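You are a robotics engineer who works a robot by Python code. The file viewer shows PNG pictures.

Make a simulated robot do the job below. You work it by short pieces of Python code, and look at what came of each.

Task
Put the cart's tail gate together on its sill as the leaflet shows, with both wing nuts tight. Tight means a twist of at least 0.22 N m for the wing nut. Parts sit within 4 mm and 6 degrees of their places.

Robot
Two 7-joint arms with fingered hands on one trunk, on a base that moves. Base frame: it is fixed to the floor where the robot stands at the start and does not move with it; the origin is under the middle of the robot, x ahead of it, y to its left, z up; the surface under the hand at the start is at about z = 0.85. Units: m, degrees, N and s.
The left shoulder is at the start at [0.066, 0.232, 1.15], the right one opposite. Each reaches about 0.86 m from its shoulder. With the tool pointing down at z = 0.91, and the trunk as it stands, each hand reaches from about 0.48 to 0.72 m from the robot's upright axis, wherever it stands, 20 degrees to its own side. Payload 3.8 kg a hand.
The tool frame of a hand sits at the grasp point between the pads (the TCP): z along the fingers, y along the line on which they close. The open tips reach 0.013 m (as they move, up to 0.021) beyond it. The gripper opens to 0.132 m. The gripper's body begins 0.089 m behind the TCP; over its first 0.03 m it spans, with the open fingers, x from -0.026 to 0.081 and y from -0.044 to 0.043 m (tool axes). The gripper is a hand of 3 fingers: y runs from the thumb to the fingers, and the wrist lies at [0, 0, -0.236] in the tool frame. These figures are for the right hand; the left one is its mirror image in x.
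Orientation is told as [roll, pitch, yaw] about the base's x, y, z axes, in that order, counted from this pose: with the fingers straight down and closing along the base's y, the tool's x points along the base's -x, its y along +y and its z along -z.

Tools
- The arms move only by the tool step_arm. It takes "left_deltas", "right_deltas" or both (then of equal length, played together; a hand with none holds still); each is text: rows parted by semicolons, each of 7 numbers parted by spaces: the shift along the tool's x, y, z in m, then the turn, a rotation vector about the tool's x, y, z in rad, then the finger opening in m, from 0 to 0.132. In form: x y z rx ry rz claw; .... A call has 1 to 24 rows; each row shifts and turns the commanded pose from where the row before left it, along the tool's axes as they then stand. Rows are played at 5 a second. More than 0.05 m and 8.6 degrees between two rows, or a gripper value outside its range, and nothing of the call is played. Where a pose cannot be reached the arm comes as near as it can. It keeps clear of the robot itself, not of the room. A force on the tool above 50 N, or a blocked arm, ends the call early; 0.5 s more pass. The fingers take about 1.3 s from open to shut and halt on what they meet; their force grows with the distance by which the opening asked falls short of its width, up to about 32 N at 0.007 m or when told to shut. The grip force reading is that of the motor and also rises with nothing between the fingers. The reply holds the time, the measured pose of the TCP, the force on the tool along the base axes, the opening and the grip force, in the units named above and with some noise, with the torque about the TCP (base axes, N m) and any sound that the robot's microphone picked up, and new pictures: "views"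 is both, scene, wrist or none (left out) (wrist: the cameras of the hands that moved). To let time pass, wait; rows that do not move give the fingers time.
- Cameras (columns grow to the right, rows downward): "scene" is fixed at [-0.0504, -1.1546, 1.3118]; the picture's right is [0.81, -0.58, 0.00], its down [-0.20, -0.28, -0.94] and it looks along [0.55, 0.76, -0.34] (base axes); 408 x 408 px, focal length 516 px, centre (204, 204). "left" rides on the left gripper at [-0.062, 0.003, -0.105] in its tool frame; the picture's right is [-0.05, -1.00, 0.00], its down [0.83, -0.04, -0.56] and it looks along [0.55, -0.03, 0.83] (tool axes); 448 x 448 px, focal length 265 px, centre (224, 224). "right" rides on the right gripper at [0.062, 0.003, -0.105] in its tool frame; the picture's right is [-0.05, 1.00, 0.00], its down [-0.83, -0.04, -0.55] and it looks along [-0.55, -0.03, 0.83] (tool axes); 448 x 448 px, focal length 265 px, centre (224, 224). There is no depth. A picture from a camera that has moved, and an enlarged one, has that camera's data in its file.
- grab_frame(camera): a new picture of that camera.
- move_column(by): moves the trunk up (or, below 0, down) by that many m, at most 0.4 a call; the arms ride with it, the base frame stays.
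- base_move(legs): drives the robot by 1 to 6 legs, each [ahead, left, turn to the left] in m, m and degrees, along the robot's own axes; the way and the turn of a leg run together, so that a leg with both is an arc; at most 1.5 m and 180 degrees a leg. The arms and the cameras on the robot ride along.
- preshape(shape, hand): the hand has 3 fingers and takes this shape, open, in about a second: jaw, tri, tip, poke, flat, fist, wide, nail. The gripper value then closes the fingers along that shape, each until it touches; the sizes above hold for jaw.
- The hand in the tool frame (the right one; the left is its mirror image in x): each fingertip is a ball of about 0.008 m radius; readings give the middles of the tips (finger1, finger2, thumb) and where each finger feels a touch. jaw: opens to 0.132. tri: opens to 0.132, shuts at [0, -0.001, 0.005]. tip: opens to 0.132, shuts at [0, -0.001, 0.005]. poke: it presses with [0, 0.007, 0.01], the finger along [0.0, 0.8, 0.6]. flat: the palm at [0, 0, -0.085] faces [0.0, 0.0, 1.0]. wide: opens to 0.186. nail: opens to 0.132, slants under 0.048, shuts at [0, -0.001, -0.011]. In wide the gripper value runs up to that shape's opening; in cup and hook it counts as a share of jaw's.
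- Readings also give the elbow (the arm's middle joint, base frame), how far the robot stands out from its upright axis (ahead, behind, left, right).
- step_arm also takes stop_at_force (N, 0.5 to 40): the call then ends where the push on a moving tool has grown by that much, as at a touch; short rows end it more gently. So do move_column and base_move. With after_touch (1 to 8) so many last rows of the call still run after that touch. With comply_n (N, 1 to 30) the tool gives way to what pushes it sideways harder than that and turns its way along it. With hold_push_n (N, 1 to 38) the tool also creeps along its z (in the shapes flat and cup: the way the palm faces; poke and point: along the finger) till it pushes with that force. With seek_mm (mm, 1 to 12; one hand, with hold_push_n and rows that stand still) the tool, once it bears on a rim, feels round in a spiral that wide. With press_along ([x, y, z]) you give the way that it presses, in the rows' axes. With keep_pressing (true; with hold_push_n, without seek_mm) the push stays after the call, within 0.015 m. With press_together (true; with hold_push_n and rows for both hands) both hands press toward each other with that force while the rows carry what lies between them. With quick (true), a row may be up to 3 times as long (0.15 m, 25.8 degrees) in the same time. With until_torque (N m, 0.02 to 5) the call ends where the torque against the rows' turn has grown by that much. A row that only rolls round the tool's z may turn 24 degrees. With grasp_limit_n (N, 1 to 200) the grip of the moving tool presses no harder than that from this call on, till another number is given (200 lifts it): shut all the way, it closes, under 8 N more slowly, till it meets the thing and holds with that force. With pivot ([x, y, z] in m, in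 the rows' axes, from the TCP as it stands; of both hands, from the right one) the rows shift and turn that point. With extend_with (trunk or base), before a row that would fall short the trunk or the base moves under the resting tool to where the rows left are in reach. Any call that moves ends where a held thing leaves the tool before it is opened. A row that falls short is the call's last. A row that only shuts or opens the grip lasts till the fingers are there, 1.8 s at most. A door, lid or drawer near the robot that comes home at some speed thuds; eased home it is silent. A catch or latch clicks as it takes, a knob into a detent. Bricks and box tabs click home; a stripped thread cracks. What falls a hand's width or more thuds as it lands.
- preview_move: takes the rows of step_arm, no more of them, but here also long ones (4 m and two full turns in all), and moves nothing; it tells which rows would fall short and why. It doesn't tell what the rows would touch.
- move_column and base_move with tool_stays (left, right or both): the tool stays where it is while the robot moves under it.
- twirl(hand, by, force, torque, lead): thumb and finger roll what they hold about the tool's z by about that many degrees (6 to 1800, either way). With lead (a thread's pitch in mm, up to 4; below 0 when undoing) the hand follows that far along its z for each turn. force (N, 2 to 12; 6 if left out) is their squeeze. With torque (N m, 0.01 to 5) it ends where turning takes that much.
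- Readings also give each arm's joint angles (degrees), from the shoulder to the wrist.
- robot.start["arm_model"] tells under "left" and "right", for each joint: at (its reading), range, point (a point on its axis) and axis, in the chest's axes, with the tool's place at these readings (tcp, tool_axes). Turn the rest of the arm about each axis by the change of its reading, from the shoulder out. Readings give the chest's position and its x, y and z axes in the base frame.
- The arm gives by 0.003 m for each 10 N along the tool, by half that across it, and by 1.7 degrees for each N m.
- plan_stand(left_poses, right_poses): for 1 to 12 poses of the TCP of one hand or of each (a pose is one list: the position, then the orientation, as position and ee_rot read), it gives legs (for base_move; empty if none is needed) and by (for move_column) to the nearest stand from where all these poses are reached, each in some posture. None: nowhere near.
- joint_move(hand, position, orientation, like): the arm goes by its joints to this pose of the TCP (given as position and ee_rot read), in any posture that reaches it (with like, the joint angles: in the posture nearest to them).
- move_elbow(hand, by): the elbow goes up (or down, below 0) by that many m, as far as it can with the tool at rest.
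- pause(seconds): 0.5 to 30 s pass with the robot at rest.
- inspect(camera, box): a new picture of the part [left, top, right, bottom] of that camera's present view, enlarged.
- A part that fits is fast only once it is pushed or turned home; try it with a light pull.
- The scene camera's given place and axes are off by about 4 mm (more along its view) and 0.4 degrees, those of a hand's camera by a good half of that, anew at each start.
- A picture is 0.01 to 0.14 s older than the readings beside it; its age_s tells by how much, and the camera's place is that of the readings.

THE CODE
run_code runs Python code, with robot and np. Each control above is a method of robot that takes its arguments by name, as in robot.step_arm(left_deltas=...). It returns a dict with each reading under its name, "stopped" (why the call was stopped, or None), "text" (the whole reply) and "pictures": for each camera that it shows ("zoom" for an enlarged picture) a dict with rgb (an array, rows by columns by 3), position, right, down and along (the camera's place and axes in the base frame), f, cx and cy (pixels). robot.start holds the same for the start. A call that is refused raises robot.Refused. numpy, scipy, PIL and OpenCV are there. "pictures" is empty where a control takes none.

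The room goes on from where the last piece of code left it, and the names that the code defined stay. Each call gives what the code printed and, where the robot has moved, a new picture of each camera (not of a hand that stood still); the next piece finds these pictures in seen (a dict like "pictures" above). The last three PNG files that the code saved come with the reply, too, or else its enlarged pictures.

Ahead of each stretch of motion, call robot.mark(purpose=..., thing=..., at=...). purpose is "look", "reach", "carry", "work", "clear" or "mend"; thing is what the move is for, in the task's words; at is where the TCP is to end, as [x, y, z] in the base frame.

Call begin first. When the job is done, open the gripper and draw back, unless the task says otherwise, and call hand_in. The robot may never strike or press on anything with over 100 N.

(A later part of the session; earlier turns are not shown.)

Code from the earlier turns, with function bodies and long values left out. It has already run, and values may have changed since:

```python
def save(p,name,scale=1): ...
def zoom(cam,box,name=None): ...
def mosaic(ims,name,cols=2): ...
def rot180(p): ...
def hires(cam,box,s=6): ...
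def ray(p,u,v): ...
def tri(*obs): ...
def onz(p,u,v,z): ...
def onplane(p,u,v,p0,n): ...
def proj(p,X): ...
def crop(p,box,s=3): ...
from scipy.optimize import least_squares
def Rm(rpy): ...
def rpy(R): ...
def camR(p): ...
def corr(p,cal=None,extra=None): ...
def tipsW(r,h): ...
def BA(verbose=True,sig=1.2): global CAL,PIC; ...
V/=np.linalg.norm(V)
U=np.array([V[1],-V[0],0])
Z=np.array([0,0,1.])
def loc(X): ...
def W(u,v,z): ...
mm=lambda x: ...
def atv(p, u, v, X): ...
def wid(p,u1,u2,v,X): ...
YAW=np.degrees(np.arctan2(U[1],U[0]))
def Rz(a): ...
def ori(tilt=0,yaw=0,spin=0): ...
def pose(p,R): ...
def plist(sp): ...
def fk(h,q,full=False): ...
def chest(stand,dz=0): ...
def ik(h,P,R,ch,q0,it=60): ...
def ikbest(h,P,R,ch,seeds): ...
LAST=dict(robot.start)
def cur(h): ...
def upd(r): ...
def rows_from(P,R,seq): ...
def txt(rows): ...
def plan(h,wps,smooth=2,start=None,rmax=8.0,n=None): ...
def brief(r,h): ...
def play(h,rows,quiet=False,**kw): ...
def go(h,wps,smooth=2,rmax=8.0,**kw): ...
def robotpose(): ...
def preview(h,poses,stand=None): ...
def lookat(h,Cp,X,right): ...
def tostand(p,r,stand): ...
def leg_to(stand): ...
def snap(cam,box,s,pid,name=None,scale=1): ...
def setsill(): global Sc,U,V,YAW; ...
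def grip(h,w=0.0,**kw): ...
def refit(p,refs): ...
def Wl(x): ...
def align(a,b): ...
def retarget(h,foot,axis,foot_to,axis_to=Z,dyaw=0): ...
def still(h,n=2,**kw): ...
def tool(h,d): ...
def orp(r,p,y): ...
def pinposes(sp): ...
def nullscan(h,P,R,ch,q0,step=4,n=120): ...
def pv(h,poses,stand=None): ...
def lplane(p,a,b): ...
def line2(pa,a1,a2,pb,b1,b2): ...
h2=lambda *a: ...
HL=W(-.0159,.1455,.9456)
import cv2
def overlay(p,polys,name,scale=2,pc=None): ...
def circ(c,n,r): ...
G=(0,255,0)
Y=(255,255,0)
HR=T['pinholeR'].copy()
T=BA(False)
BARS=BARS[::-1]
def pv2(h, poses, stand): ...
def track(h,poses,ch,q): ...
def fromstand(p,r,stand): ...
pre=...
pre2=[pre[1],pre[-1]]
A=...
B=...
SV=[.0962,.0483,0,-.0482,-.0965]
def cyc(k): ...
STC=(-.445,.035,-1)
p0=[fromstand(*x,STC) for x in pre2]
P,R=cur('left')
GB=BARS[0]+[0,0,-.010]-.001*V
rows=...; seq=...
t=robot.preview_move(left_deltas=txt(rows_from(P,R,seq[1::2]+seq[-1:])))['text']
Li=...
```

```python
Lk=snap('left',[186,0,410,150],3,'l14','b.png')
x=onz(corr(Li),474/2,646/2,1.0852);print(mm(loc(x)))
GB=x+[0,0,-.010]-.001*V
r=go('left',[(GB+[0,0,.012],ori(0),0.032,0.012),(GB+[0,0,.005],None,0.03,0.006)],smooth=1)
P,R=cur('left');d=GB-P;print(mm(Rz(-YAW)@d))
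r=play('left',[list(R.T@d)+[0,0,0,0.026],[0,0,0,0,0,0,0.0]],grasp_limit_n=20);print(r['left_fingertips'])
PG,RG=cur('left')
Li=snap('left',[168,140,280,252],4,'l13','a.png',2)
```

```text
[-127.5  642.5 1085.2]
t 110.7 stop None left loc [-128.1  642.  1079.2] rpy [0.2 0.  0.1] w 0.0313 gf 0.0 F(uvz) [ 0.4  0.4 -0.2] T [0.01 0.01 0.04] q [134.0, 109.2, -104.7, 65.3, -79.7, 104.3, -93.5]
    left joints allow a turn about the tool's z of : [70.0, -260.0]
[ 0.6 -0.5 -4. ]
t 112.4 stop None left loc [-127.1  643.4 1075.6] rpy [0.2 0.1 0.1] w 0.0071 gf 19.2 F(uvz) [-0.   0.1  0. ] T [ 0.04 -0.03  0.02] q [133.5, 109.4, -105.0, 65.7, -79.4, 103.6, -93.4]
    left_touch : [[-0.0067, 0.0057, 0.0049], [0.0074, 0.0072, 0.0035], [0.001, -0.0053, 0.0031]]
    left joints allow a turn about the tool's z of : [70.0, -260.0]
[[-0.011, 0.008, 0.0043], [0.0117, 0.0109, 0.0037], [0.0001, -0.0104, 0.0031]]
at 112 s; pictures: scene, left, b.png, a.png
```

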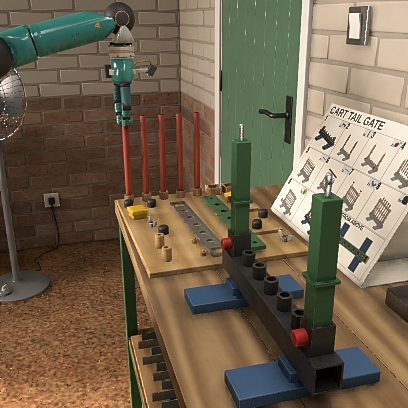

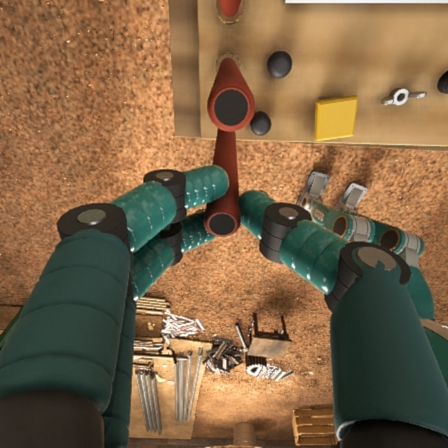

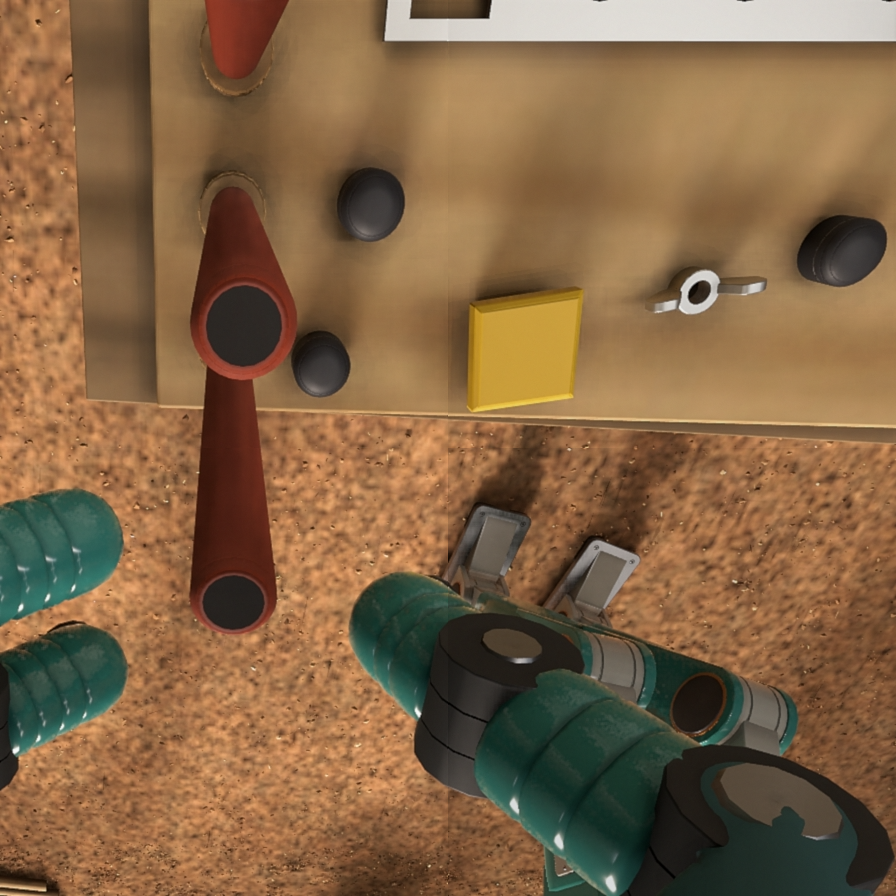

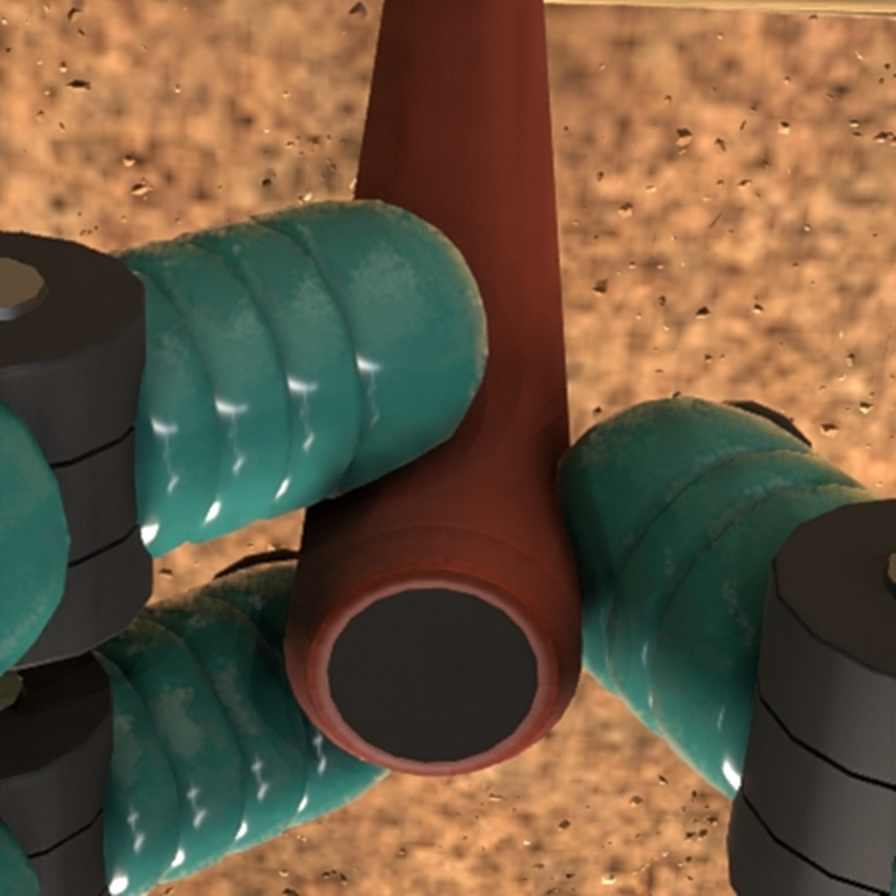

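```python
BOT=PG[2]-0.8615;print(BOT)
robot.mark(purpose='carry',thing='first bar',at=[float(x) for x in W(0,SV[0],1.139)])
rows,seq=plan('left',[(PG+[0,0,.025],RG,None,0.012),(PG+[0,0,.06],RG,None,0.025),(W(-.15,.30,1.17),ori(0,0,-45),None,0.04)])
t=robot.preview_move(left_deltas=txt(rows))['text'];print(t)
if 'every row' in t:
    r=play('left',rows)
    r=upd(robot.base_move(legs=[leg_to(STC)]));brief(r,'left');print(r['robot x, y, heading'],loc(robotpose()[0]))
    print(mm([loc(x) for x in tipsW(LAST,'right')]))
```

```text
0.21409999999999985
every row is in reach
left fingertips at the last pose, as now bent (base frame): [[0.406, -0.334, 1.166], [0.399, -0.31, 1.166], [0.384, -0.33, 1.168]]
t 115.9 stop None left loc [-151.4  297.4 1171.6] rpy [  0.    0.  -45.1] w 0.0064 gf 20.4 F(uvz) [-0.1  0.7 -1.3] T [-0.01 -0.    0.02] q [144.9, 86.1, -95.7, 94.0, -60.3, 106.8, -81.5]
    left_touch : [[-0.0074, 0.0044, 0.0048], [0.0068, 0.0087, 0.004], [0.0008, -0.0038, 0.0029]]
    left joints allow a turn about the tool's z of : [90.0, -260.0]
t 118.2 stop None left loc [  12.1  345.5 1170.9] rpy [  0.   -0.1 -31.7] w 0.0063 gf 20.1 F(uvz) [-0.2 -1.1 -1.2] T [-0.01 -0.01  0.03] q [144.9, 86.2, -95.7, 94.2, -60.3, 106.7, -81.3]
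    left_touch : [[-0.0071, 0.0056, 0.0042], [0.0063, 0.0088, 0.0034], [0.0013, -0.0041, 0.0035]]
[0.029, -0.4684, -21.8] [-0.4429  0.0381  0.    ]
[[-181.5 -144.1 1031.7]
 [-159.1 -151.1 1037.1]
 [-134.5 -126.5  891.5]]
at 118 s; pictures: scene, right, left
```

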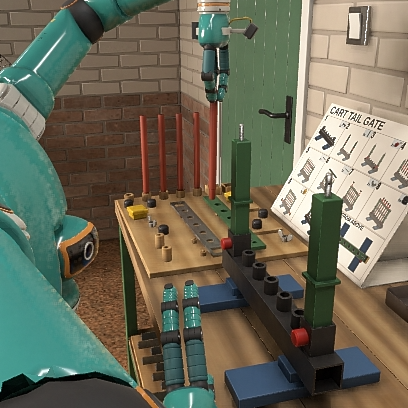

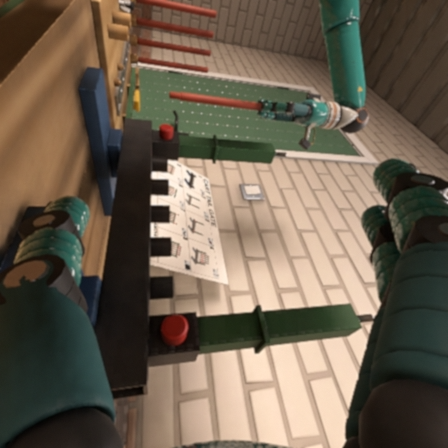

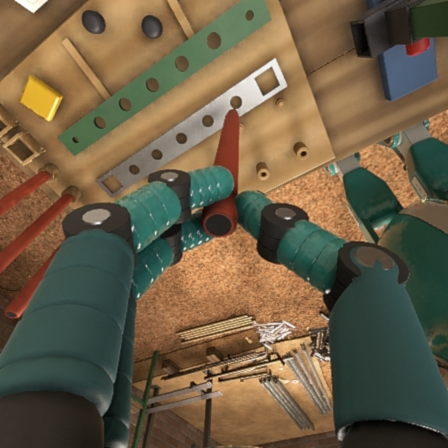

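```python
from scipy.ndimage import map_coordinates,gaussian_filter
def redness(im):
    f=gaussian_filter(im.astype(float),(0.7,0.7,0))+2;return f[...,0]/f.sum(2)
def bar_edges(q,A,B,fr,rad=.008,win=.022,thr=None):
    """silhouette points of a red bar near the line A-B"""
    red=redness(q['rgb']);out=[]
    for f in fr:
        X=A+(B-A)*f;c=proj(q,X);t=proj(q,X+(B-A)*.02)-c;t/=np.linalg.norm(t);n=np.array([-t[1],t[0]])
        sc_=q['f']/((X-q['position'])@q['along']);s=np.arange(-win*sc_,win*sc_,0.25);uv=c+s[:,None]*n
        if uv.min()<1 or uv[:,0].max()>red.shape[1]-2 or uv[:,1].max()>red.shape[0]-2: continue
        pr=map_coordinates(red,[uv[:,1]-.5,uv[:,0]-.5],order=1);m=pr>(thr or 0.555)
        if not m.any(): continue
        idx=np.flatnonzero(m);runs=np.split(idx,np.flatnonzero(np.diff(idx)>0.006*sc_*4)+1)
        runs=[r_ for r_ in runs if len(r_)>rad*sc_*4 and r_[0]>8 and r_[-1]<len(s)-9]
        if not runs: continue
        r_=min(runs,key=lambda a:abs(s[a].mean()));ee=[]
        for i,sg in ((r_[0],1),(r_[-1],-1)):
            lo,hi=max(0,i-16),min(len(s),i+17);g=np.gradient(pr[lo:hi])*sg;j=np.argmax(g);w=np.clip(g[max(0,j-4):j+5],0,None)**2;ee.append((s[lo:hi][max(0,j-4):j+5]*w).sum()/w.sum())
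        out.append((c+ee[0]*n,c+ee[1]*n,(ee[1]-ee[0])/sc_))
    return out
def bar_fit(views,A,B,verbose=True):
    """views: list of (picture, fractions); returns the axis points at the heights of A and B"""
    rays=[]
    for q,fr in views:
        E=bar_edges(q,A,B,fr);wm=np.median([e[2] for e in E]) if E else 0;E=[e for e in E if abs(e[2]-wm)<0.0012]
        if verbose: print(' ',q['cam'],len(E),'w',round(wm*1000,1))
        for e in E:
            o,d1=ray(q,*e[0]);_,d2=ray(q,*e[1]);d=d1+d2;rays.append((o,d/np.linalg.norm(d)))
    def res(x):
        a=A+[x[0],x[1],0];b=B+[x[2],x[3],0];ax=(b-a)/np.linalg.norm(b-a);r=[]
        for o,d in rays: n=np.cross(d,ax);r.append((o-a)@n/np.linalg.norm(n)*1000)
        return np.array(r)
    s=least_squares(res,np.zeros(4),x_scale=.001,loss='soft_l1',f_scale=.15)
    if verbose: print('  rms',np.round(np.sqrt(np.mean(s.fun**2)),2))
    return A+[s.x[0],s.x[1],0],B+[s.x[2],s.x[3],0]
def boxfor(cam,pts,m=10):
    p=robot.grab_frame(camera=cam)['pictures'][cam];p['cam']=cam;uv=np.array([proj(corr(p),x) for x in pts]);N=p['rgb'].shape[0]
    return [int(max(0,uv[:,0].min()-m)),int(max(0,uv[:,1].min()-m)),int(min(N,uv[:,0].max()+m)),int(min(N,uv[:,1].max()+m))]
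P,R=cur('left');A,B=P-[0,0,BOT-.022],P-[0,0,.02]
Sx=snap('scene',boxfor('scene',[A,B],18),6,'s');Rx=snap('right',[112,60,336,396],4,'r4','b.png');save(Sx,'a.png')
for X in (HL-.0155*U,HR-.0155*U,W(-.02,.18,.9255),W(-.02,-.18,.9255)): print(proj(corr(Rx),X))
```

```text
[213.1668 264.7687]
[ 247.7426 1063.0747]
[157.4639 240.3004]
[ 135.4275 1293.892 ]
at 118 s; pictures: b.png, a.png
```

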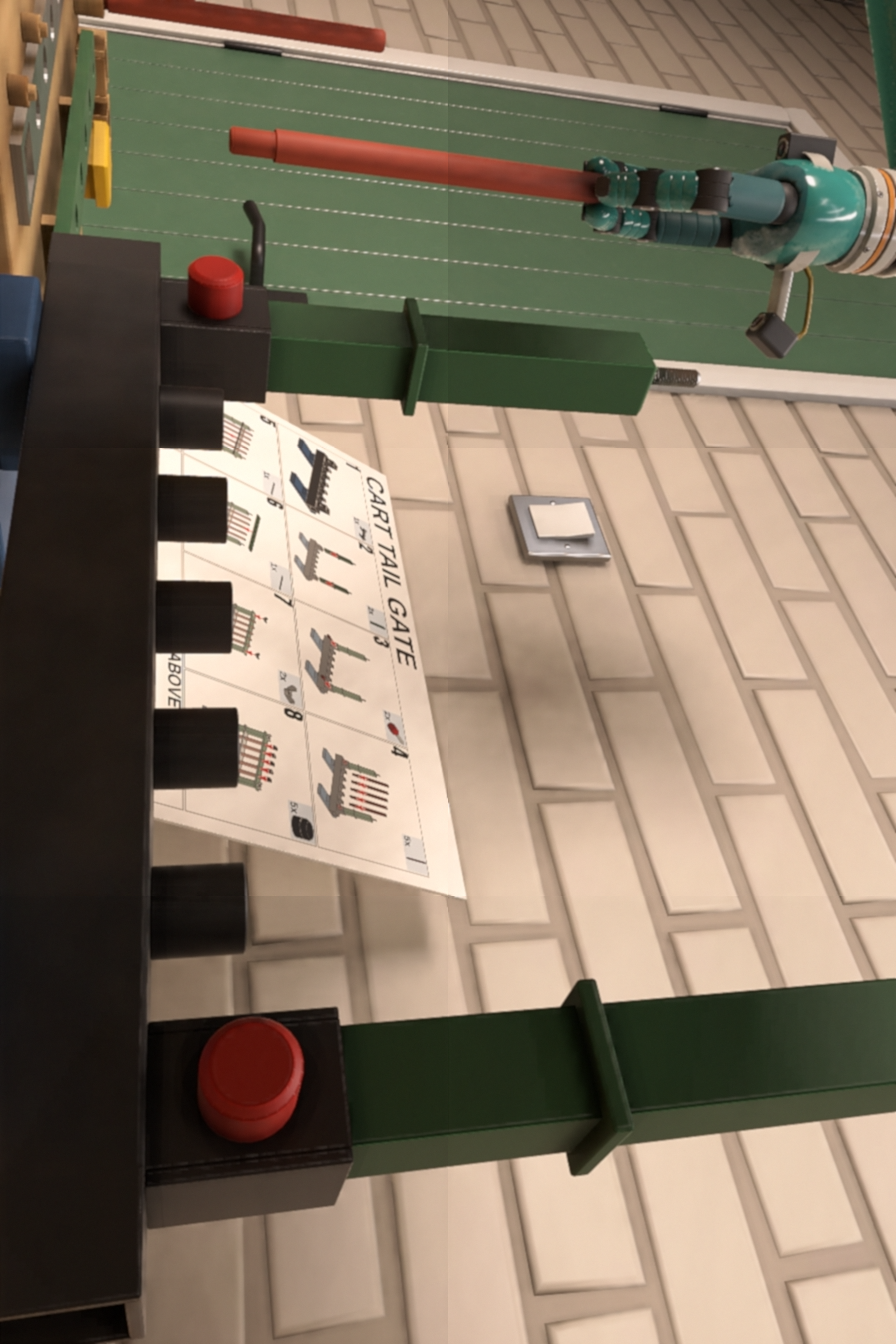

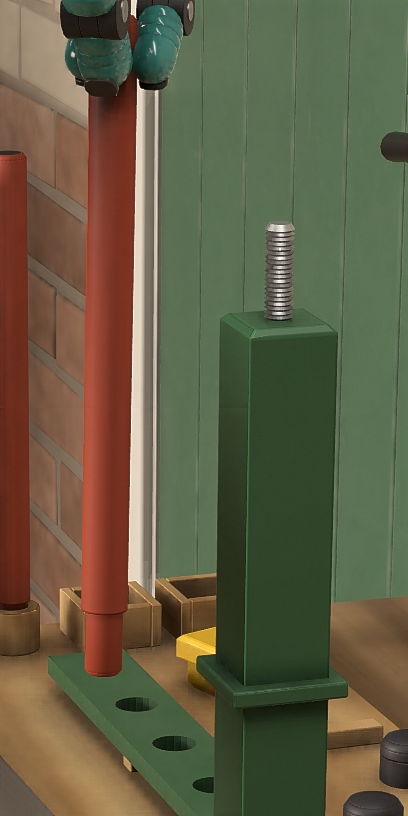

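```python
def right_fix(p,socks=(2,3,4,5),verbose=True):
    q=corr(p);g=gaussian_filter(q['rgb'].astype(float).mean(2),0.7);offs=[]
    for i in socks:
        for z in (0.934,0.938,0.942):
            X=T['s%d'%i].copy();X[2]=z;c=proj(q,X);t=proj(q,X+.005*Z)-c;t/=np.linalg.norm(t);n=np.array([-t[1],t[0]])
            d=X-q['position'];dist=np.linalg.norm(d[:2]);a=np.degrees(np.arcsin(.0115/dist));ee=[]
            for sg in (1,-1):
                e=proj(q,q['position']+Rz(sg*a)@d);s=np.arange(-12,12,.25)*q['f']/1058;uv=e+s[:,None]*n
                if uv.min()<1 or uv[:,0].max()>g.shape[1]-2 or uv[:,1].max()>g.shape[0]-2: break
                pr=map_coordinates(g,[uv[:,1]-.5,uv[:,0]-.5],order=1);gr=np.gradient(pr)*np.sign((e-c)@n);j=np.argmax(gr);w=np.clip(gr[max(0,j-6):j+7],0,None)**2
                ee.append((s[max(0,j-6):j+7]*w).sum()/w.sum())
            if len(ee)==2: offs.append((np.mean(ee),ee[0]-ee[1],n))
    o=np.array([x[0] for x in offs]);n=np.mean([x[2] for x in offs],0);m=np.median(o)
    if verbose: print('  right fix',np.round(o,1),np.round(np.median([x[1] for x in offs]),1))
    q['cx']+=m*n[0];q['cy']+=m*n[1];return q
rq=right_fix(Rx);sq=corr(Sx)
a,b=bar_fit([(sq,np.linspace(.1,.9,17)),(rq,np.linspace(.1,.9,17))],A,B)
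print(mm(loc(a)),mm(loc(b)),mm(loc(P)),np.degrees(Rz(-YAW)@(b-a)/np.linalg.norm(b-a)))
print('tip',mm(loc(tri((sq,103.5,671),(rq,233,141))[0])),'shoulder',mm(loc(tri((sq,104,608),(rq,276,146))[0])))
```

```text
right fix [1.8 1.6 1.7 1.6 1.5 1.5 1.5 1.5 1.4 0.5 0.5 0.6] 4.9
  scene 5 w 11.7
  right 8 w 11.3
  rms 0.16
[ 12.6 342.9 978.8] [  11.9  340.3 1150.9] [  12.1  345.5 1170.9] [-0.2358 -0.8914 57.2884]
tip [  6.9 336.  960.6] shoulder [  7.8 338.6 982.5]
at 118 s; pictures: none, as the robot has not moved
```

```python
def redness(im):
    f=gaussian_filter(im.astype(float),(0.7,0.7,0))+3;return (f[...,0]-f[...,1])/(f[...,0]+f[...,1])
Lx=snap('left',[190,90,264.6,239.2],6,'l15','a.png');lq=corr(Lx)
for q,f in ((sq,.5),(rq,.5),(lq,.5)):
    X=A+(B-A)*f;c=proj(q,X);t=proj(q,X+(B-A)*.02)-c;t/=np.linalg.norm(t);n=np.array([-t[1],t[0]]);sc_=q['f']/((X-q['position'])@q['along']);s=np.arange(-.02,.02,.001)*sc_;uv=c+s[:,None]*n
    print(np.round(map_coordinates(redness(q['rgb']),[uv[:,1],uv[:,0]],order=1),2))
import functools
bar_edges=functools.partial(bar_edges,thr=0.29)
a,b=bar_fit([(sq,np.linspace(.1,.9,17)),(lq,np.linspace(.05,.8,17))],A,B)
print(mm(loc(a)),mm(loc(b)),mm(loc(P)),np.degrees(Rz(-YAW)@(b-a)/np.linalg.norm(b-a)))
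```

```text
[ 0.1   0.08  0.07  0.1   0.14  0.15  0.15  0.16  0.16  0.16  0.16  0.24  0.36  0.34  0.33  0.36  0.36  0.37  0.37  0.38  0.39  0.4   0.4   0.41
  0.41  0.41  0.4   0.17  0.03  0.03  0.03  0.03  0.04  0.03  0.04  0.03  0.02 -0.05 -0.09 -0.09]
[-0.06 -0.07 -0.08 -0.08 -0.08 -0.08 -0.08 -0.08 -0.07 -0.04  0.13  0.3   0.34  0.33  0.32  0.33  0.35  0.36  0.37  0.38  0.39  0.39  0.4   0.41
  0.42  0.41  0.4   0.33  0.11 -0.03 -0.03 -0.01 -0.05 -0.08 -0.08 -0.08 -0.08 -0.08 -0.08 -0.08]
[0.13 0.12 0.12 0.12 0.11 0.11 0.11 0.11 0.12 0.11 0.11 0.14 0.38 0.39 0.39 0.4  0.4  0.39 0.39 0.39 0.39 0.38 0.39 0.38 0.38 0.37 0.37 0.15 0.12
 0.12 0.12 0.12 0.12 0.13 0.13 0.13 0.14 0.14 0.14 0.13]
  scene 17 w 15.7
  left 17 w 15.6
  rms 0.05
[  8.8 341.4 978.8] [  13.5  348.5 1150.9] [  12.1  345.5 1170.9] [ 1.5541  2.3525 57.2264]
at 118 s; pictures: a.png
```

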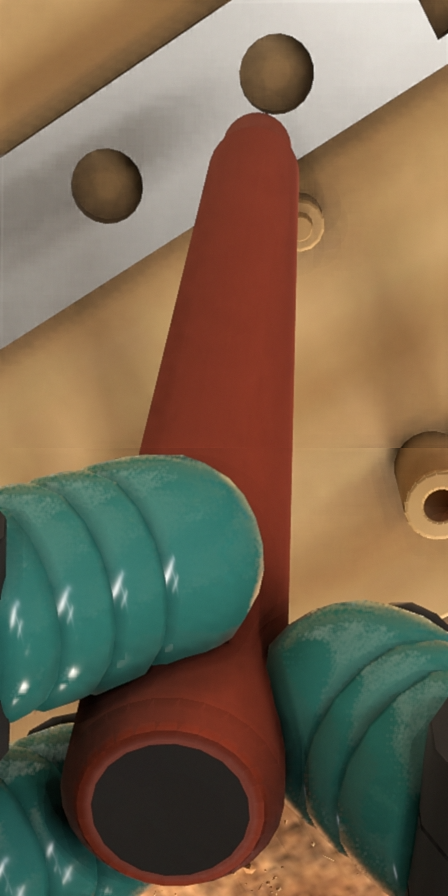

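```python
def set_bar(a,b):
    global BT
    P,R=cur('left');ax=(b-a)/np.linalg.norm(b-a);tip=a+ax*((P-a)@ax-BOT);BT=(R.T@(tip-P),R.T@ax);return tip,ax
def bar_pose(tip,spin=-60):
    R=ori(0,0,spin);R=align(R@BT[1],Z)@R;return tip-R@BT[0],R
def bar_meas(use_right=True,save_=True):
    global Sx,Rx,Lx
    P,R=cur('left');tip=P+R@BT[0];ax=R@BT[1];A=tip+.022*ax;B=tip+.19*ax
    Sx=snap('scene',boxfor('scene',[tip-.03*Z,B],16),6,'s');Lx=snap('left',[190,90,264.6,239.2],6,'l15');views=[(corr(Sx),np.linspace(.02,.9,23))]
    if use_right:
        Rx=snap('right',[112,112,336,336],4,'r4');views.append((right_fix(Rx,verbose=False),np.linspace(.02,.9,23)))
    else: views.append((corr(Lx),np.linspace(.05,.8,17)))
    a,b=bar_fit(views,A,B);tip,ax=set_bar(a,b);print('tip',mm(loc(tip)),'lean',np.round(np.degrees(Rz(-YAW)@ax)[:2],2));return tip,ax
set_bar(a,b);print(BT)
K=0;SK=T['s%d'%(K+1)]
Ph,Rh=bar_pose(SK+[0,0,.012])
r=go('left',[(W(.055,.20,1.18),Rh,None,0.035),(Ph+.05*U+[0,0,.006],Rh,None,0.025),(Ph+[0,0,.006],Rh,None,0.015),(Ph,Rh,None,0.005)],smooth=1.5)
tip,ax=bar_meas();print(mm(loc(SK)))
save(Sx,'a.png');save(Rx,'b.png');save(Lx,'c.png')
```

```text
(array([ 0.0011, -0.0063,  0.214 ]), array([-0.0032,  0.0492, -0.9988]))
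t 121.5 stop None left loc [  -4.2   93.7 1173.6] rpy [  2.7  -0.2 -60. ] w 0.0063 gf 20.3 F(uvz) [ 0.4 -0.3 -1.7] T [ 0.01 -0.02  0.03] q [146.3, 54.1, -87.8, 92.0, -54.3, 97.4, -79.7]
    left_touch : [[-0.0074, 0.0052, 0.0037], [0.0075, 0.0074, 0.0042], [0.001, -0.0036, 0.0031]]
    left joints allow a turn about the tool's z of : [100.0, -260.0]
  scene 23 w 16.3
  right 23 w 15.3
  rms 0.06
tip [ -1.4  96.  959.5] lean [ 0.07 -0.54]
[  0.2  96.2 947.6]
at 122 s; pictures: scene, left, a.png, b.png, c.png
```

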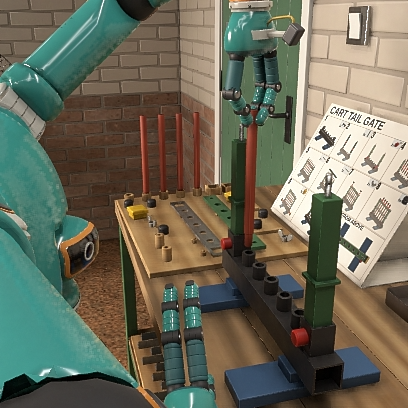

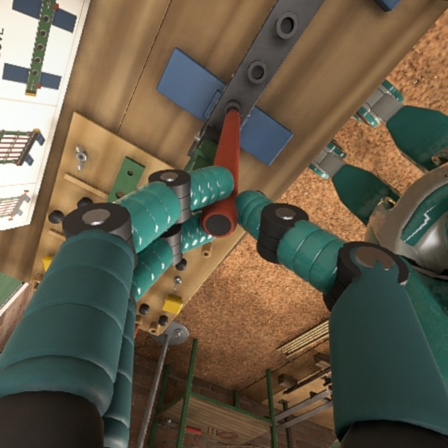

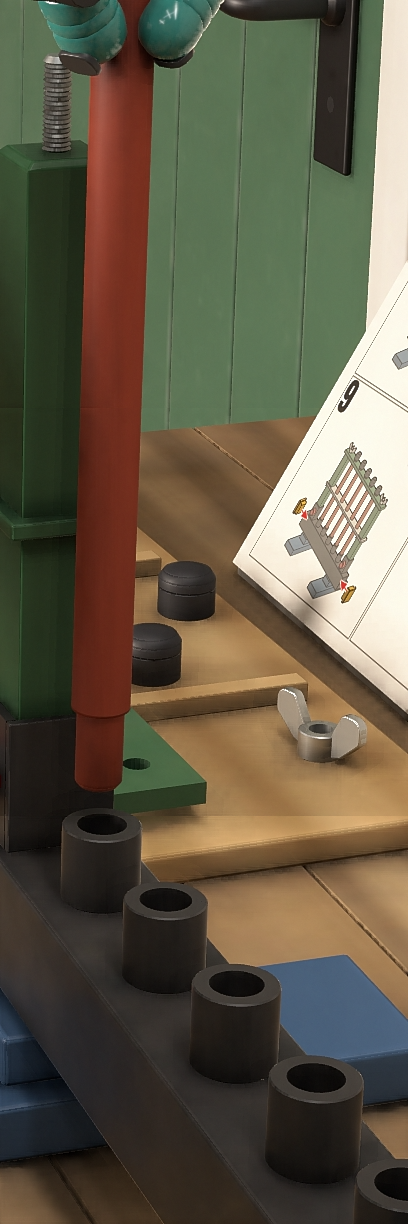

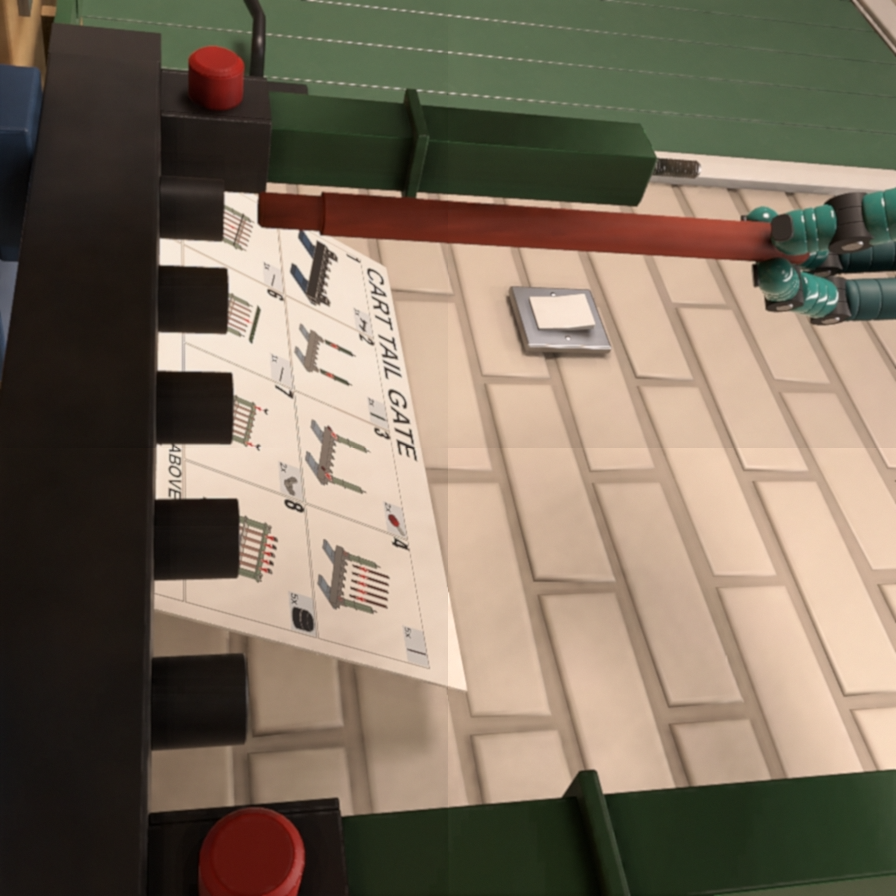

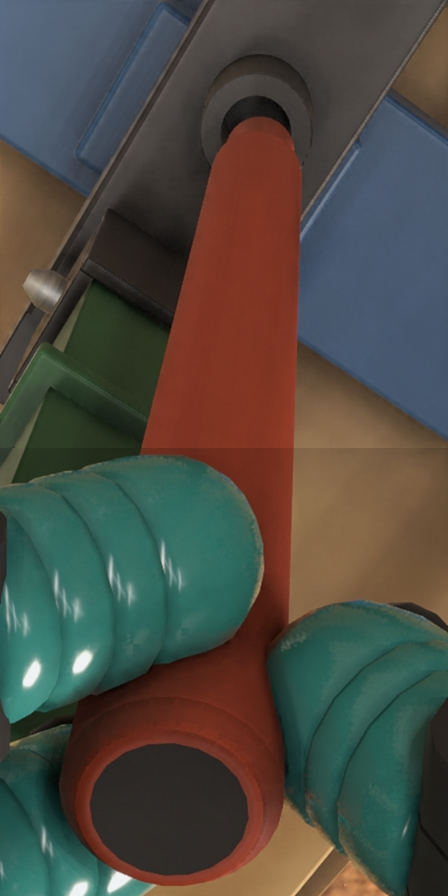

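```python
def circle_fix(p,circles,win=14,verbose=True,q=None,mask_red=True):
    """shift the picture's centre so that the given circles (centre, radius, sign) lie on their edges; sign +1: darker inside"""
    q=q or corr(p);g=gaussian_filter(np.log(q['rgb'].astype(float).mean(2)+12),1.0);red=redness(q['rgb']);grn=q['rgb'][...,1].astype(float)-q['rgb'][...,0];tot=np.zeros(2)
    for w in (win,5,3):
        N=[];D=[]
        for c,rad,sg in circles:
            cc=proj(q,c);pts=np.array([proj(q,x) for x in circ(c,Z,rad)])
            for i in range(48):
                t=pts[i+1]-pts[i-1 if i else 47];n=np.array([t[1],-t[0]])/np.linalg.norm(t);n*=np.sign(n@(pts[i]-cc));s=np.arange(-w,w,.25);uv=pts[i]+s[:,None]*n
                if uv.min()<2 or uv[:,0].max()>g.shape[1]-3 or uv[:,1].max()>g.shape[0]-3: continue
                co=[uv[:,1]-.5,uv[:,0]-.5];gr=np.gradient(map_coordinates(g,co,order=1))*sg;j=np.argmax(gr)
                sl_=slice(max(0,j-12),j+13)
                if mask_red and (map_coordinates(red,co,order=1)[sl_].max()>.22 or map_coordinates(grn,co,order=1)[sl_].max()>8): continue
                if gr[j]<.012 or j<2 or j>len(s)-3: continue
                ww=np.clip(gr[max(0,j-5):j+6],0,None)**2;N.append(n);D.append((s[max(0,j-5):j+6]*ww).sum()/ww.sum())
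        N=np.array(N);D=np.array(D)
        s_=least_squares(lambda x:np.append(N@x[:2]+x[2]-D,x[2]*1.0),np.zeros(3),loss='cauchy',f_scale=.6);q['cx']+=s_.x[0];q['cy']+=s_.x[1];tot+=s_.x[:2]
    if verbose: print('  fix',q['cam'],np.round(tot,1),'n',len(D),'dr',round(s_.x[2],1),'rms',round(np.sqrt(np.median(s_.fun**2)),2))
    return q
def bar_meas(K,shots=True):
    global Sx,Rx,Lx
    P,R=cur('left');tip=P+R@BT[0];ax=R@BT[1];A=tip+.022*ax;B=tip+.19*ax
    if shots:
        Sx=snap('scene',boxfor('scene',[tip-.03*Z,B],16),6,'s');Lx=snap('left',[190,40,264.6,264],6,'l15')
    cs=[(T['s%d'%i],.0069,1) for i in range(K+1,min(K+3,6))]
    lq=circle_fix(Lx,cs);sq=circle_fix(Sx,cs[:1],win=6)
    a,b=bar_fit([(sq,np.linspace(.02,.9,23)),(lq,np.linspace(.02,.6,17))],A,B);tip,ax=set_bar(a,b);print('tip',mm(loc(tip)),'lean',np.round(np.degrees(Rz(-YAW)@ax)[:2],2))
    im=overlay(Lx,[(circ(c,Z,r_),G) for c,r_,_ in cs]+[(circ(tip,ax,.0065),Y),(circ(tip+.021*ax,ax,.008),Y)],'tmp.png',2,lq);c=(proj(lq,tip)*2).astype(int)
    im2=overlay(Sx,[(circ(c_,Z,r_),G) for c_,r_,_ in cs[:1]]+[(circ(tip,ax,.0065),Y),(circ(tip+.021*ax,ax,.008),Y)],'tmp.png',2,sq);c2=(proj(sq,tip)*2).astype(int)
    cut=lambda im,c: im[max(0,c[1]-250):c[1]+250,max(0,c[0]-250):c[0]+250]
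    import os;os.remove('tmp.png');mosaic([cut(im,c),cut(im2,c2)],'a.png',2)
    return tip,ax
tip,ax=bar_meas(0)
```

```text
fix left [2.7 8.8] n 67 dr -0.6 rms 0.31
  fix scene [0.3 0.4] n 48 dr -0.2 rms 0.1
  scene 23 w 16.2
  left 17 w 16.2
  rms 0.06
tip [ -1.1  96.8 959.5] lean [ 0.21 -0.02]
at 122 s; pictures: a.png
```

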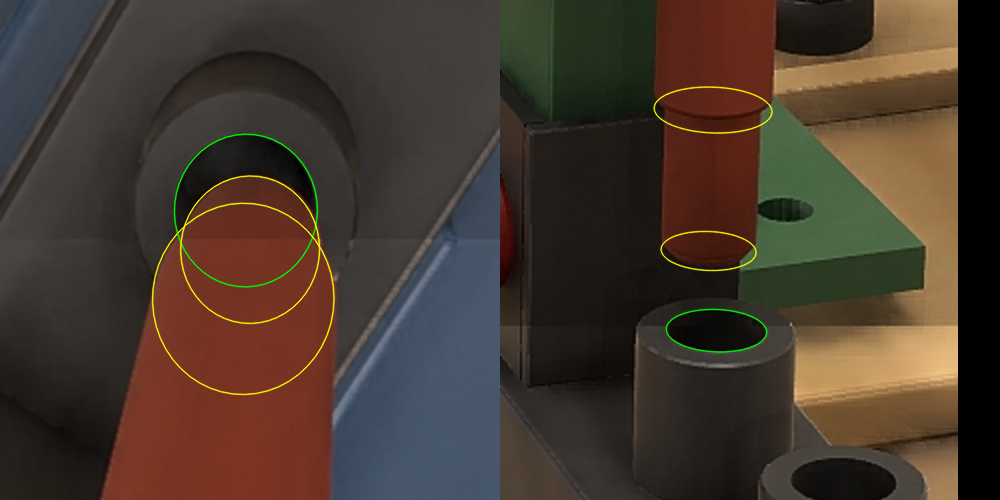

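```python
def bar_to(K,dz,**kw):
    P,R=cur('left');tip=P+R@BT[0];ax=R@BT[1];SK=T['s%d'%(K+1)]
    lean=np.degrees(np.arccos(ax[2]))
    P1,R1_=retarget('left',tip,ax if lean>.4 else Z,SK+[0,0,dz])
    return go('left',[(P1,R1_,None,0.004)],smooth=1,**kw)
r=bar_to(0,.003);tip,ax=bar_meas(0)
```

```text
t 122.6 stop None left loc [  -2.2   93.1 1163.4] rpy [  2.7  -0.1 -60. ] w 0.0063 gf 20.0 F(uvz) [ 0.5  1.2 -1.9] T [ 0.01  0.03 -0.04] q [145.5, 54.1, -87.9, 93.0, -54.9, 96.4, -79.2]
    left_touch : [[-0.0069, 0.0051, 0.0042], [0.0073, 0.0081, 0.0044], [0.0008, -0.0041, 0.0025]]
    left joints allow a turn about the tool's z of : [100.0, -260.0]
  fix left [-4.2  0.7] n 55 dr -0.5 rms 0.16
  fix scene [0.2 0.5] n 34 dr -0.3 rms 0.1
  scene 23 w 16.2
  left 17 w 16.4
  rms 0.05
tip [ -0.3  96.7 949.3] lean [0.38 0.21]
at 123 s; pictures: scene, left, a.png
```

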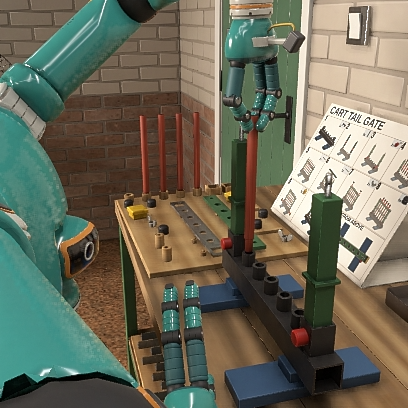

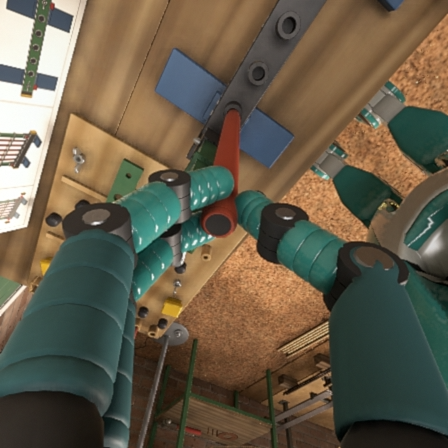

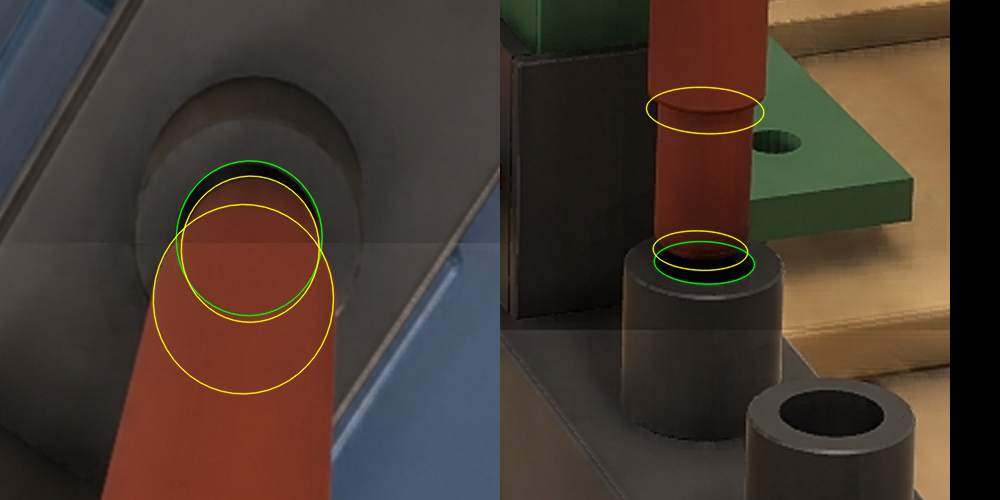

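```python
def bar_in(K):
    P,R=cur('left');tip=P+R@BT[0];SK=T['s%d'%(K+1)];d=SK-tip;d[2]=0;dz=tip[2]-.9255
    return go('left',[(P+d-[0,0,.002],None,None,0.002),(P+d-[0,0,.007],None,None,0.003),(P+d-[0,0,dz+.001],None,None,0.004)],smooth=0.5,stop_at_force=7)
r=bar_in(0);print('tip z',cur('left')[0][2]-BOT)
Sx=snap('scene',[215,205,283,273],6,'s','a.png',2)
```

```text
t 124.6 stop None left loc [   0.3   92.4 1139.7] rpy [  2.7  -0.1 -60. ] w 0.0063 gf 20.3 F(uvz) [-0.   0.1 -1.5] T [-0.03  0.02  0.  ] q [143.3, 54.4, -89.3, 96.0, -56.4, 92.9, -78.4]
    left_touch : [[-0.007, 0.0046, 0.0041], [0.0068, 0.0078, 0.0041], [0.0008, -0.0042, 0.0031]]
    left joints allow a turn about the tool's z of : [100.0, -270.0]
tip z 0.9256000000000001
at 125 s; pictures: scene, left, a.png
```

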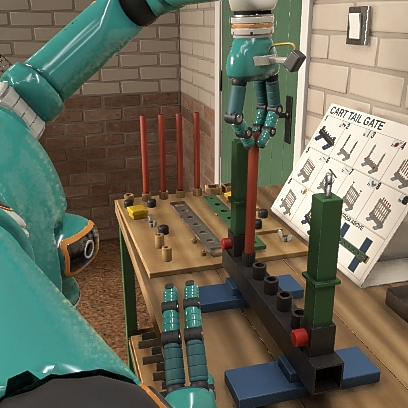

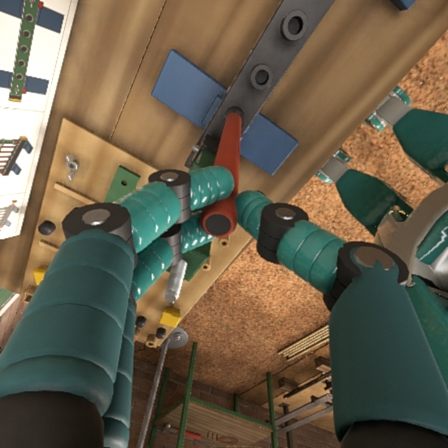

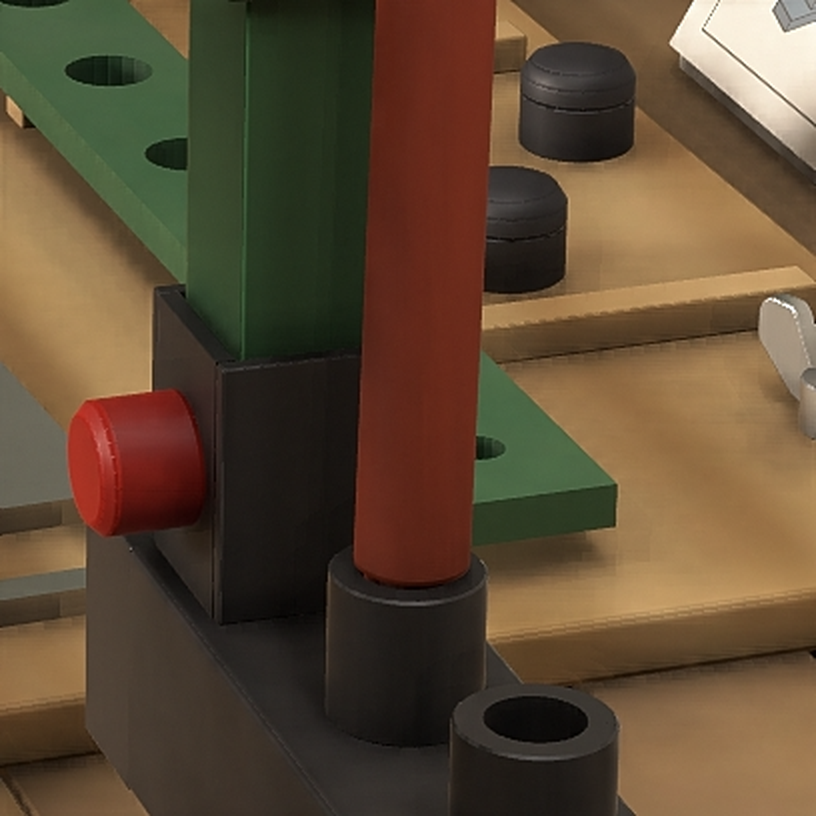

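```python
robot.mark(purpose='work',thing='first bar',at=[float(x) for x in W(0,.093,1.138)])
r=still('left',5,hold_push_n=12,press_along=tool('left',-Z))
Sx=snap('scene',[215,205,283,273],6,'s','a.png',2)
```

```text
t 125.7 stop None left loc [   0.2   92.6 1138.8] rpy [  3.   -0.5 -60. ] w 0.0062 gf 20.5 F(uvz) [ 0.2  0.2 12. ] T [ 0.05 -0.01  0.02] q [143.1, 54.6, -89.2, 96.4, -56.7, 92.6, -78.2]
    left_mean force : [-0.47, -0.2, 9.18]
    left_touch : [[-0.007, 0.0054, 0.0034], [0.0064, 0.0077, 0.005], [0.0012, -0.004, 0.0037]]
    right_mean force : [0.12, 0.09, 0.12]
    left joints allow a turn about the tool's z of : [100.0, -270.0]
at 126 s; pictures: scene, a.png
```

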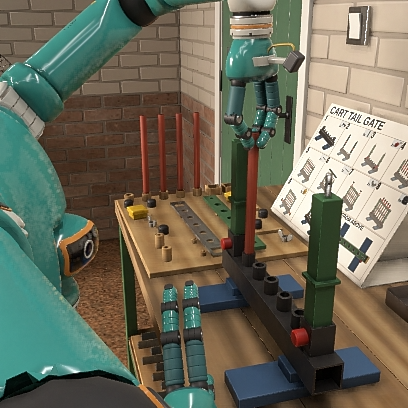

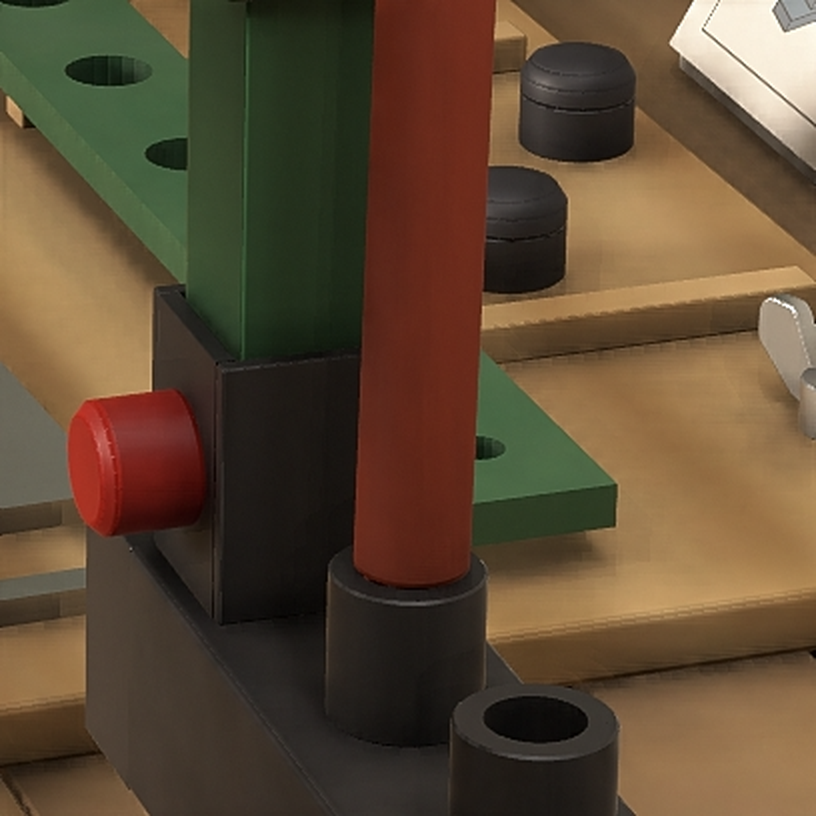

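```python
def disc(q,X,rad=.0057):
    c=proj(q,X);sc_=q['f']/((X-q['position'])@q['along']);im=q['rgb'].astype(float);red=redness(q['rgb'])
    m=((red<.15)&(im.max(2)<85)).astype(np.uint8);m=cv2.morphologyEx(m,cv2.MORPH_OPEN,np.ones((3,3),np.uint8))
    n,lab,stt,cen=cv2.connectedComponentsWithStats(m);best=None
    for i in range(1,n):
        r_=np.sqrt(stt[i,4]/np.pi)/sc_;dd=np.linalg.norm(cen[i]+.5-c)/sc_
        if .6*rad<r_<1.3*rad and dd<.008 and (best is None or dd<best[0]): best=(dd,cen[i]+.5,r_)
    return best
def bar_fetch(K):
    global Li,PG,RG,BOT
    r=grip('left',0.026,quiet=True);P,R=cur('left');GB=BARS[K]+[0,0,-.010]-.001*V;ub=loc(GB)[0]
    robot.mark(purpose='reach',thing='bar %d'%(K+1),at=[float(x) for x in GB])
    rows,seq=plan('left',[(P+[0,0,.05],R,None,0.022),(W(ub*.6,.35,1.175),ori(0,0,-25),0.032,0.045),(GB+[0,0,.055]-.03*V,ori(0),None,0.04),(GB+[0,0,.05],ori(0),None,0.02),(GB+[0,0,.028],ori(0),None,0.012)])
    t=robot.preview_move(left_deltas=txt(rows[:24]))['text']
    if 'every row' not in t: print(t);return False
    r=play('left',rows)
    Li=snap('left',[168,120,280,232],4,'l14');q=corr(Li);b=disc(q,BARS[K]);print(b)
    if b is None: save(Li,'b.png',2);return False
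    x=onz(q,*b[1],1.0852);print('bar at',mm(loc(x)),mm(loc(BARS[K])))
    GB=x+[0,0,-.010]-.001*V
    r=go('left',[(GB+[0,0,.012],ori(0),0.03,0.012),(GB+[0,0,.005],None,0.028,0.006)],smooth=1,quiet=True)
    P,R=cur('left');d=GB-P;print(mm(Rz(-YAW)@d))
    r=play('left',[list(R.T@d)+[0,0,0,0.024],[0,0,0,0,0,0,0.0]]);print(r['left_fingertips'])
    PG,RG=cur('left');BOT=PG[2]-0.8618
    return 'left_touch' in r and len(r['left_touch'])==3
ok=bar_fetch(1);print(ok)
Sy=snap('scene',[204,112,340,248],6,'s','b.png')
```

```text
t 131.8 stop None left loc [ -67.5  491.8 1147. ] rpy [  0.    0.3 -11.7] w 0.0296 gf 0.1 F(uvz) [-0.7  0.5 -0.6] T [-0.01 -0.01 -0.03] q [138.5, 110.2, -89.5, 100.3, -68.2, 115.2, -78.2]
    left hand out of reach, approached as far as the arm can : row 14 (row 14: joint 1, 6 at its end (1 is at the shoulder); short by 0.026 m and 3.0 degrees)
    left joints allow a turn about the tool's z of : [90.0, -250.0]
None
False
at 132 s; pictures: scene, left, b.png
```

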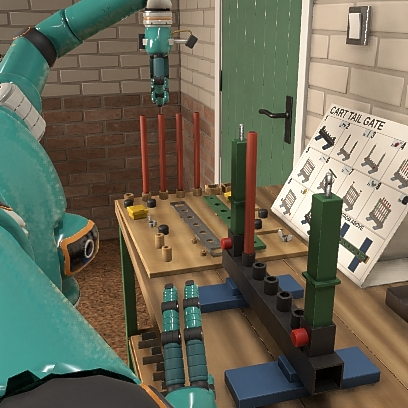

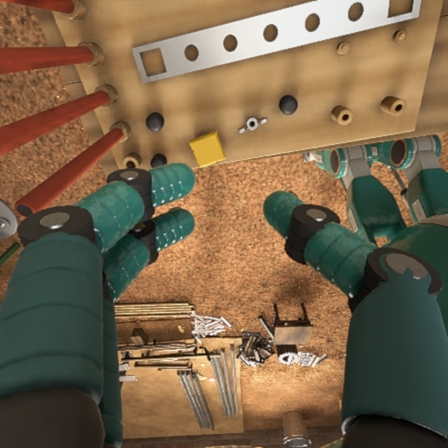

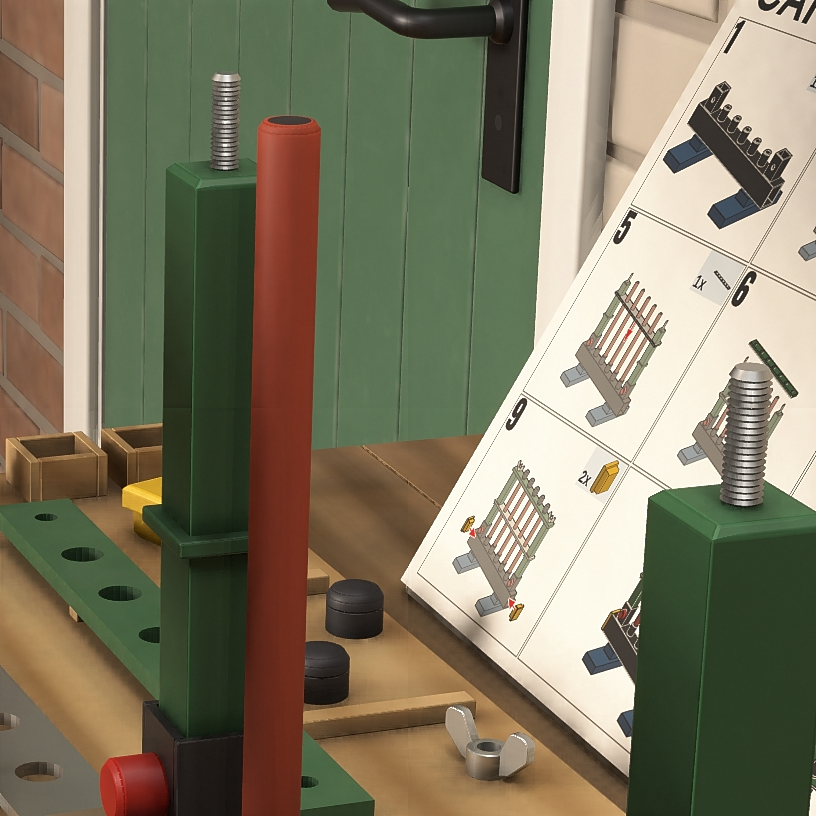

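```python
r=upd(robot.move_column(by=0.05,tool_stays='both'));brief(r,'left');brief(r,'right');print(r['chest position'],r['chest axes'],r['trunk travel left (down, up)'])
GB=BARS[1]+[0,0,-.010]-.001*V
rows,seq=plan('left',[(GB+[0,0,.04]-.04*V,ori(0),0.032,0.04),(GB+[0,0,.038],ori(0),None,0.02),(GB+[0,0,.028],ori(0),None,0.012)])
print(robot.preview_move(left_deltas=txt(rows))['text'])
```

```text
t 133.3 stop None left loc [ -67.   492.3 1146.8] rpy [  0.    0.3 -11.7] w 0.0296 gf 0.0 F(uvz) [-0.2  0.3  0.2] T [-0.04 -0.04  0.  ] q [123.9, 104.7, -98.5, 99.9, -69.0, 102.1, -80.9]
t 133.3 stop None right loc [-153.  -140.2  961. ] rpy [102.3 -10.7 -17.1] w 0.1318 gf 0.0 F(uvz) [ 0.4 -0.   0.2] T [0.02 0.02 0.01] q [68.8, 80.6, -123.6, 116.4, 44.9, 70.1, -10.2]
[0.0207, -0.4668, 1.1792] [[0.9203, -0.3634, -0.1449], [0.3673, 0.9301, 0.0], [0.1348, -0.0532, 0.9894]] [-0.478, 0.003]
every row is in reach
left fingertips at the last pose, as now bent (base frame): [[0.598, -0.009, 1.098], [0.576, 0.001, 1.098], [0.57, -0.049, 1.1]]
at 133 s; pictures: scene
```

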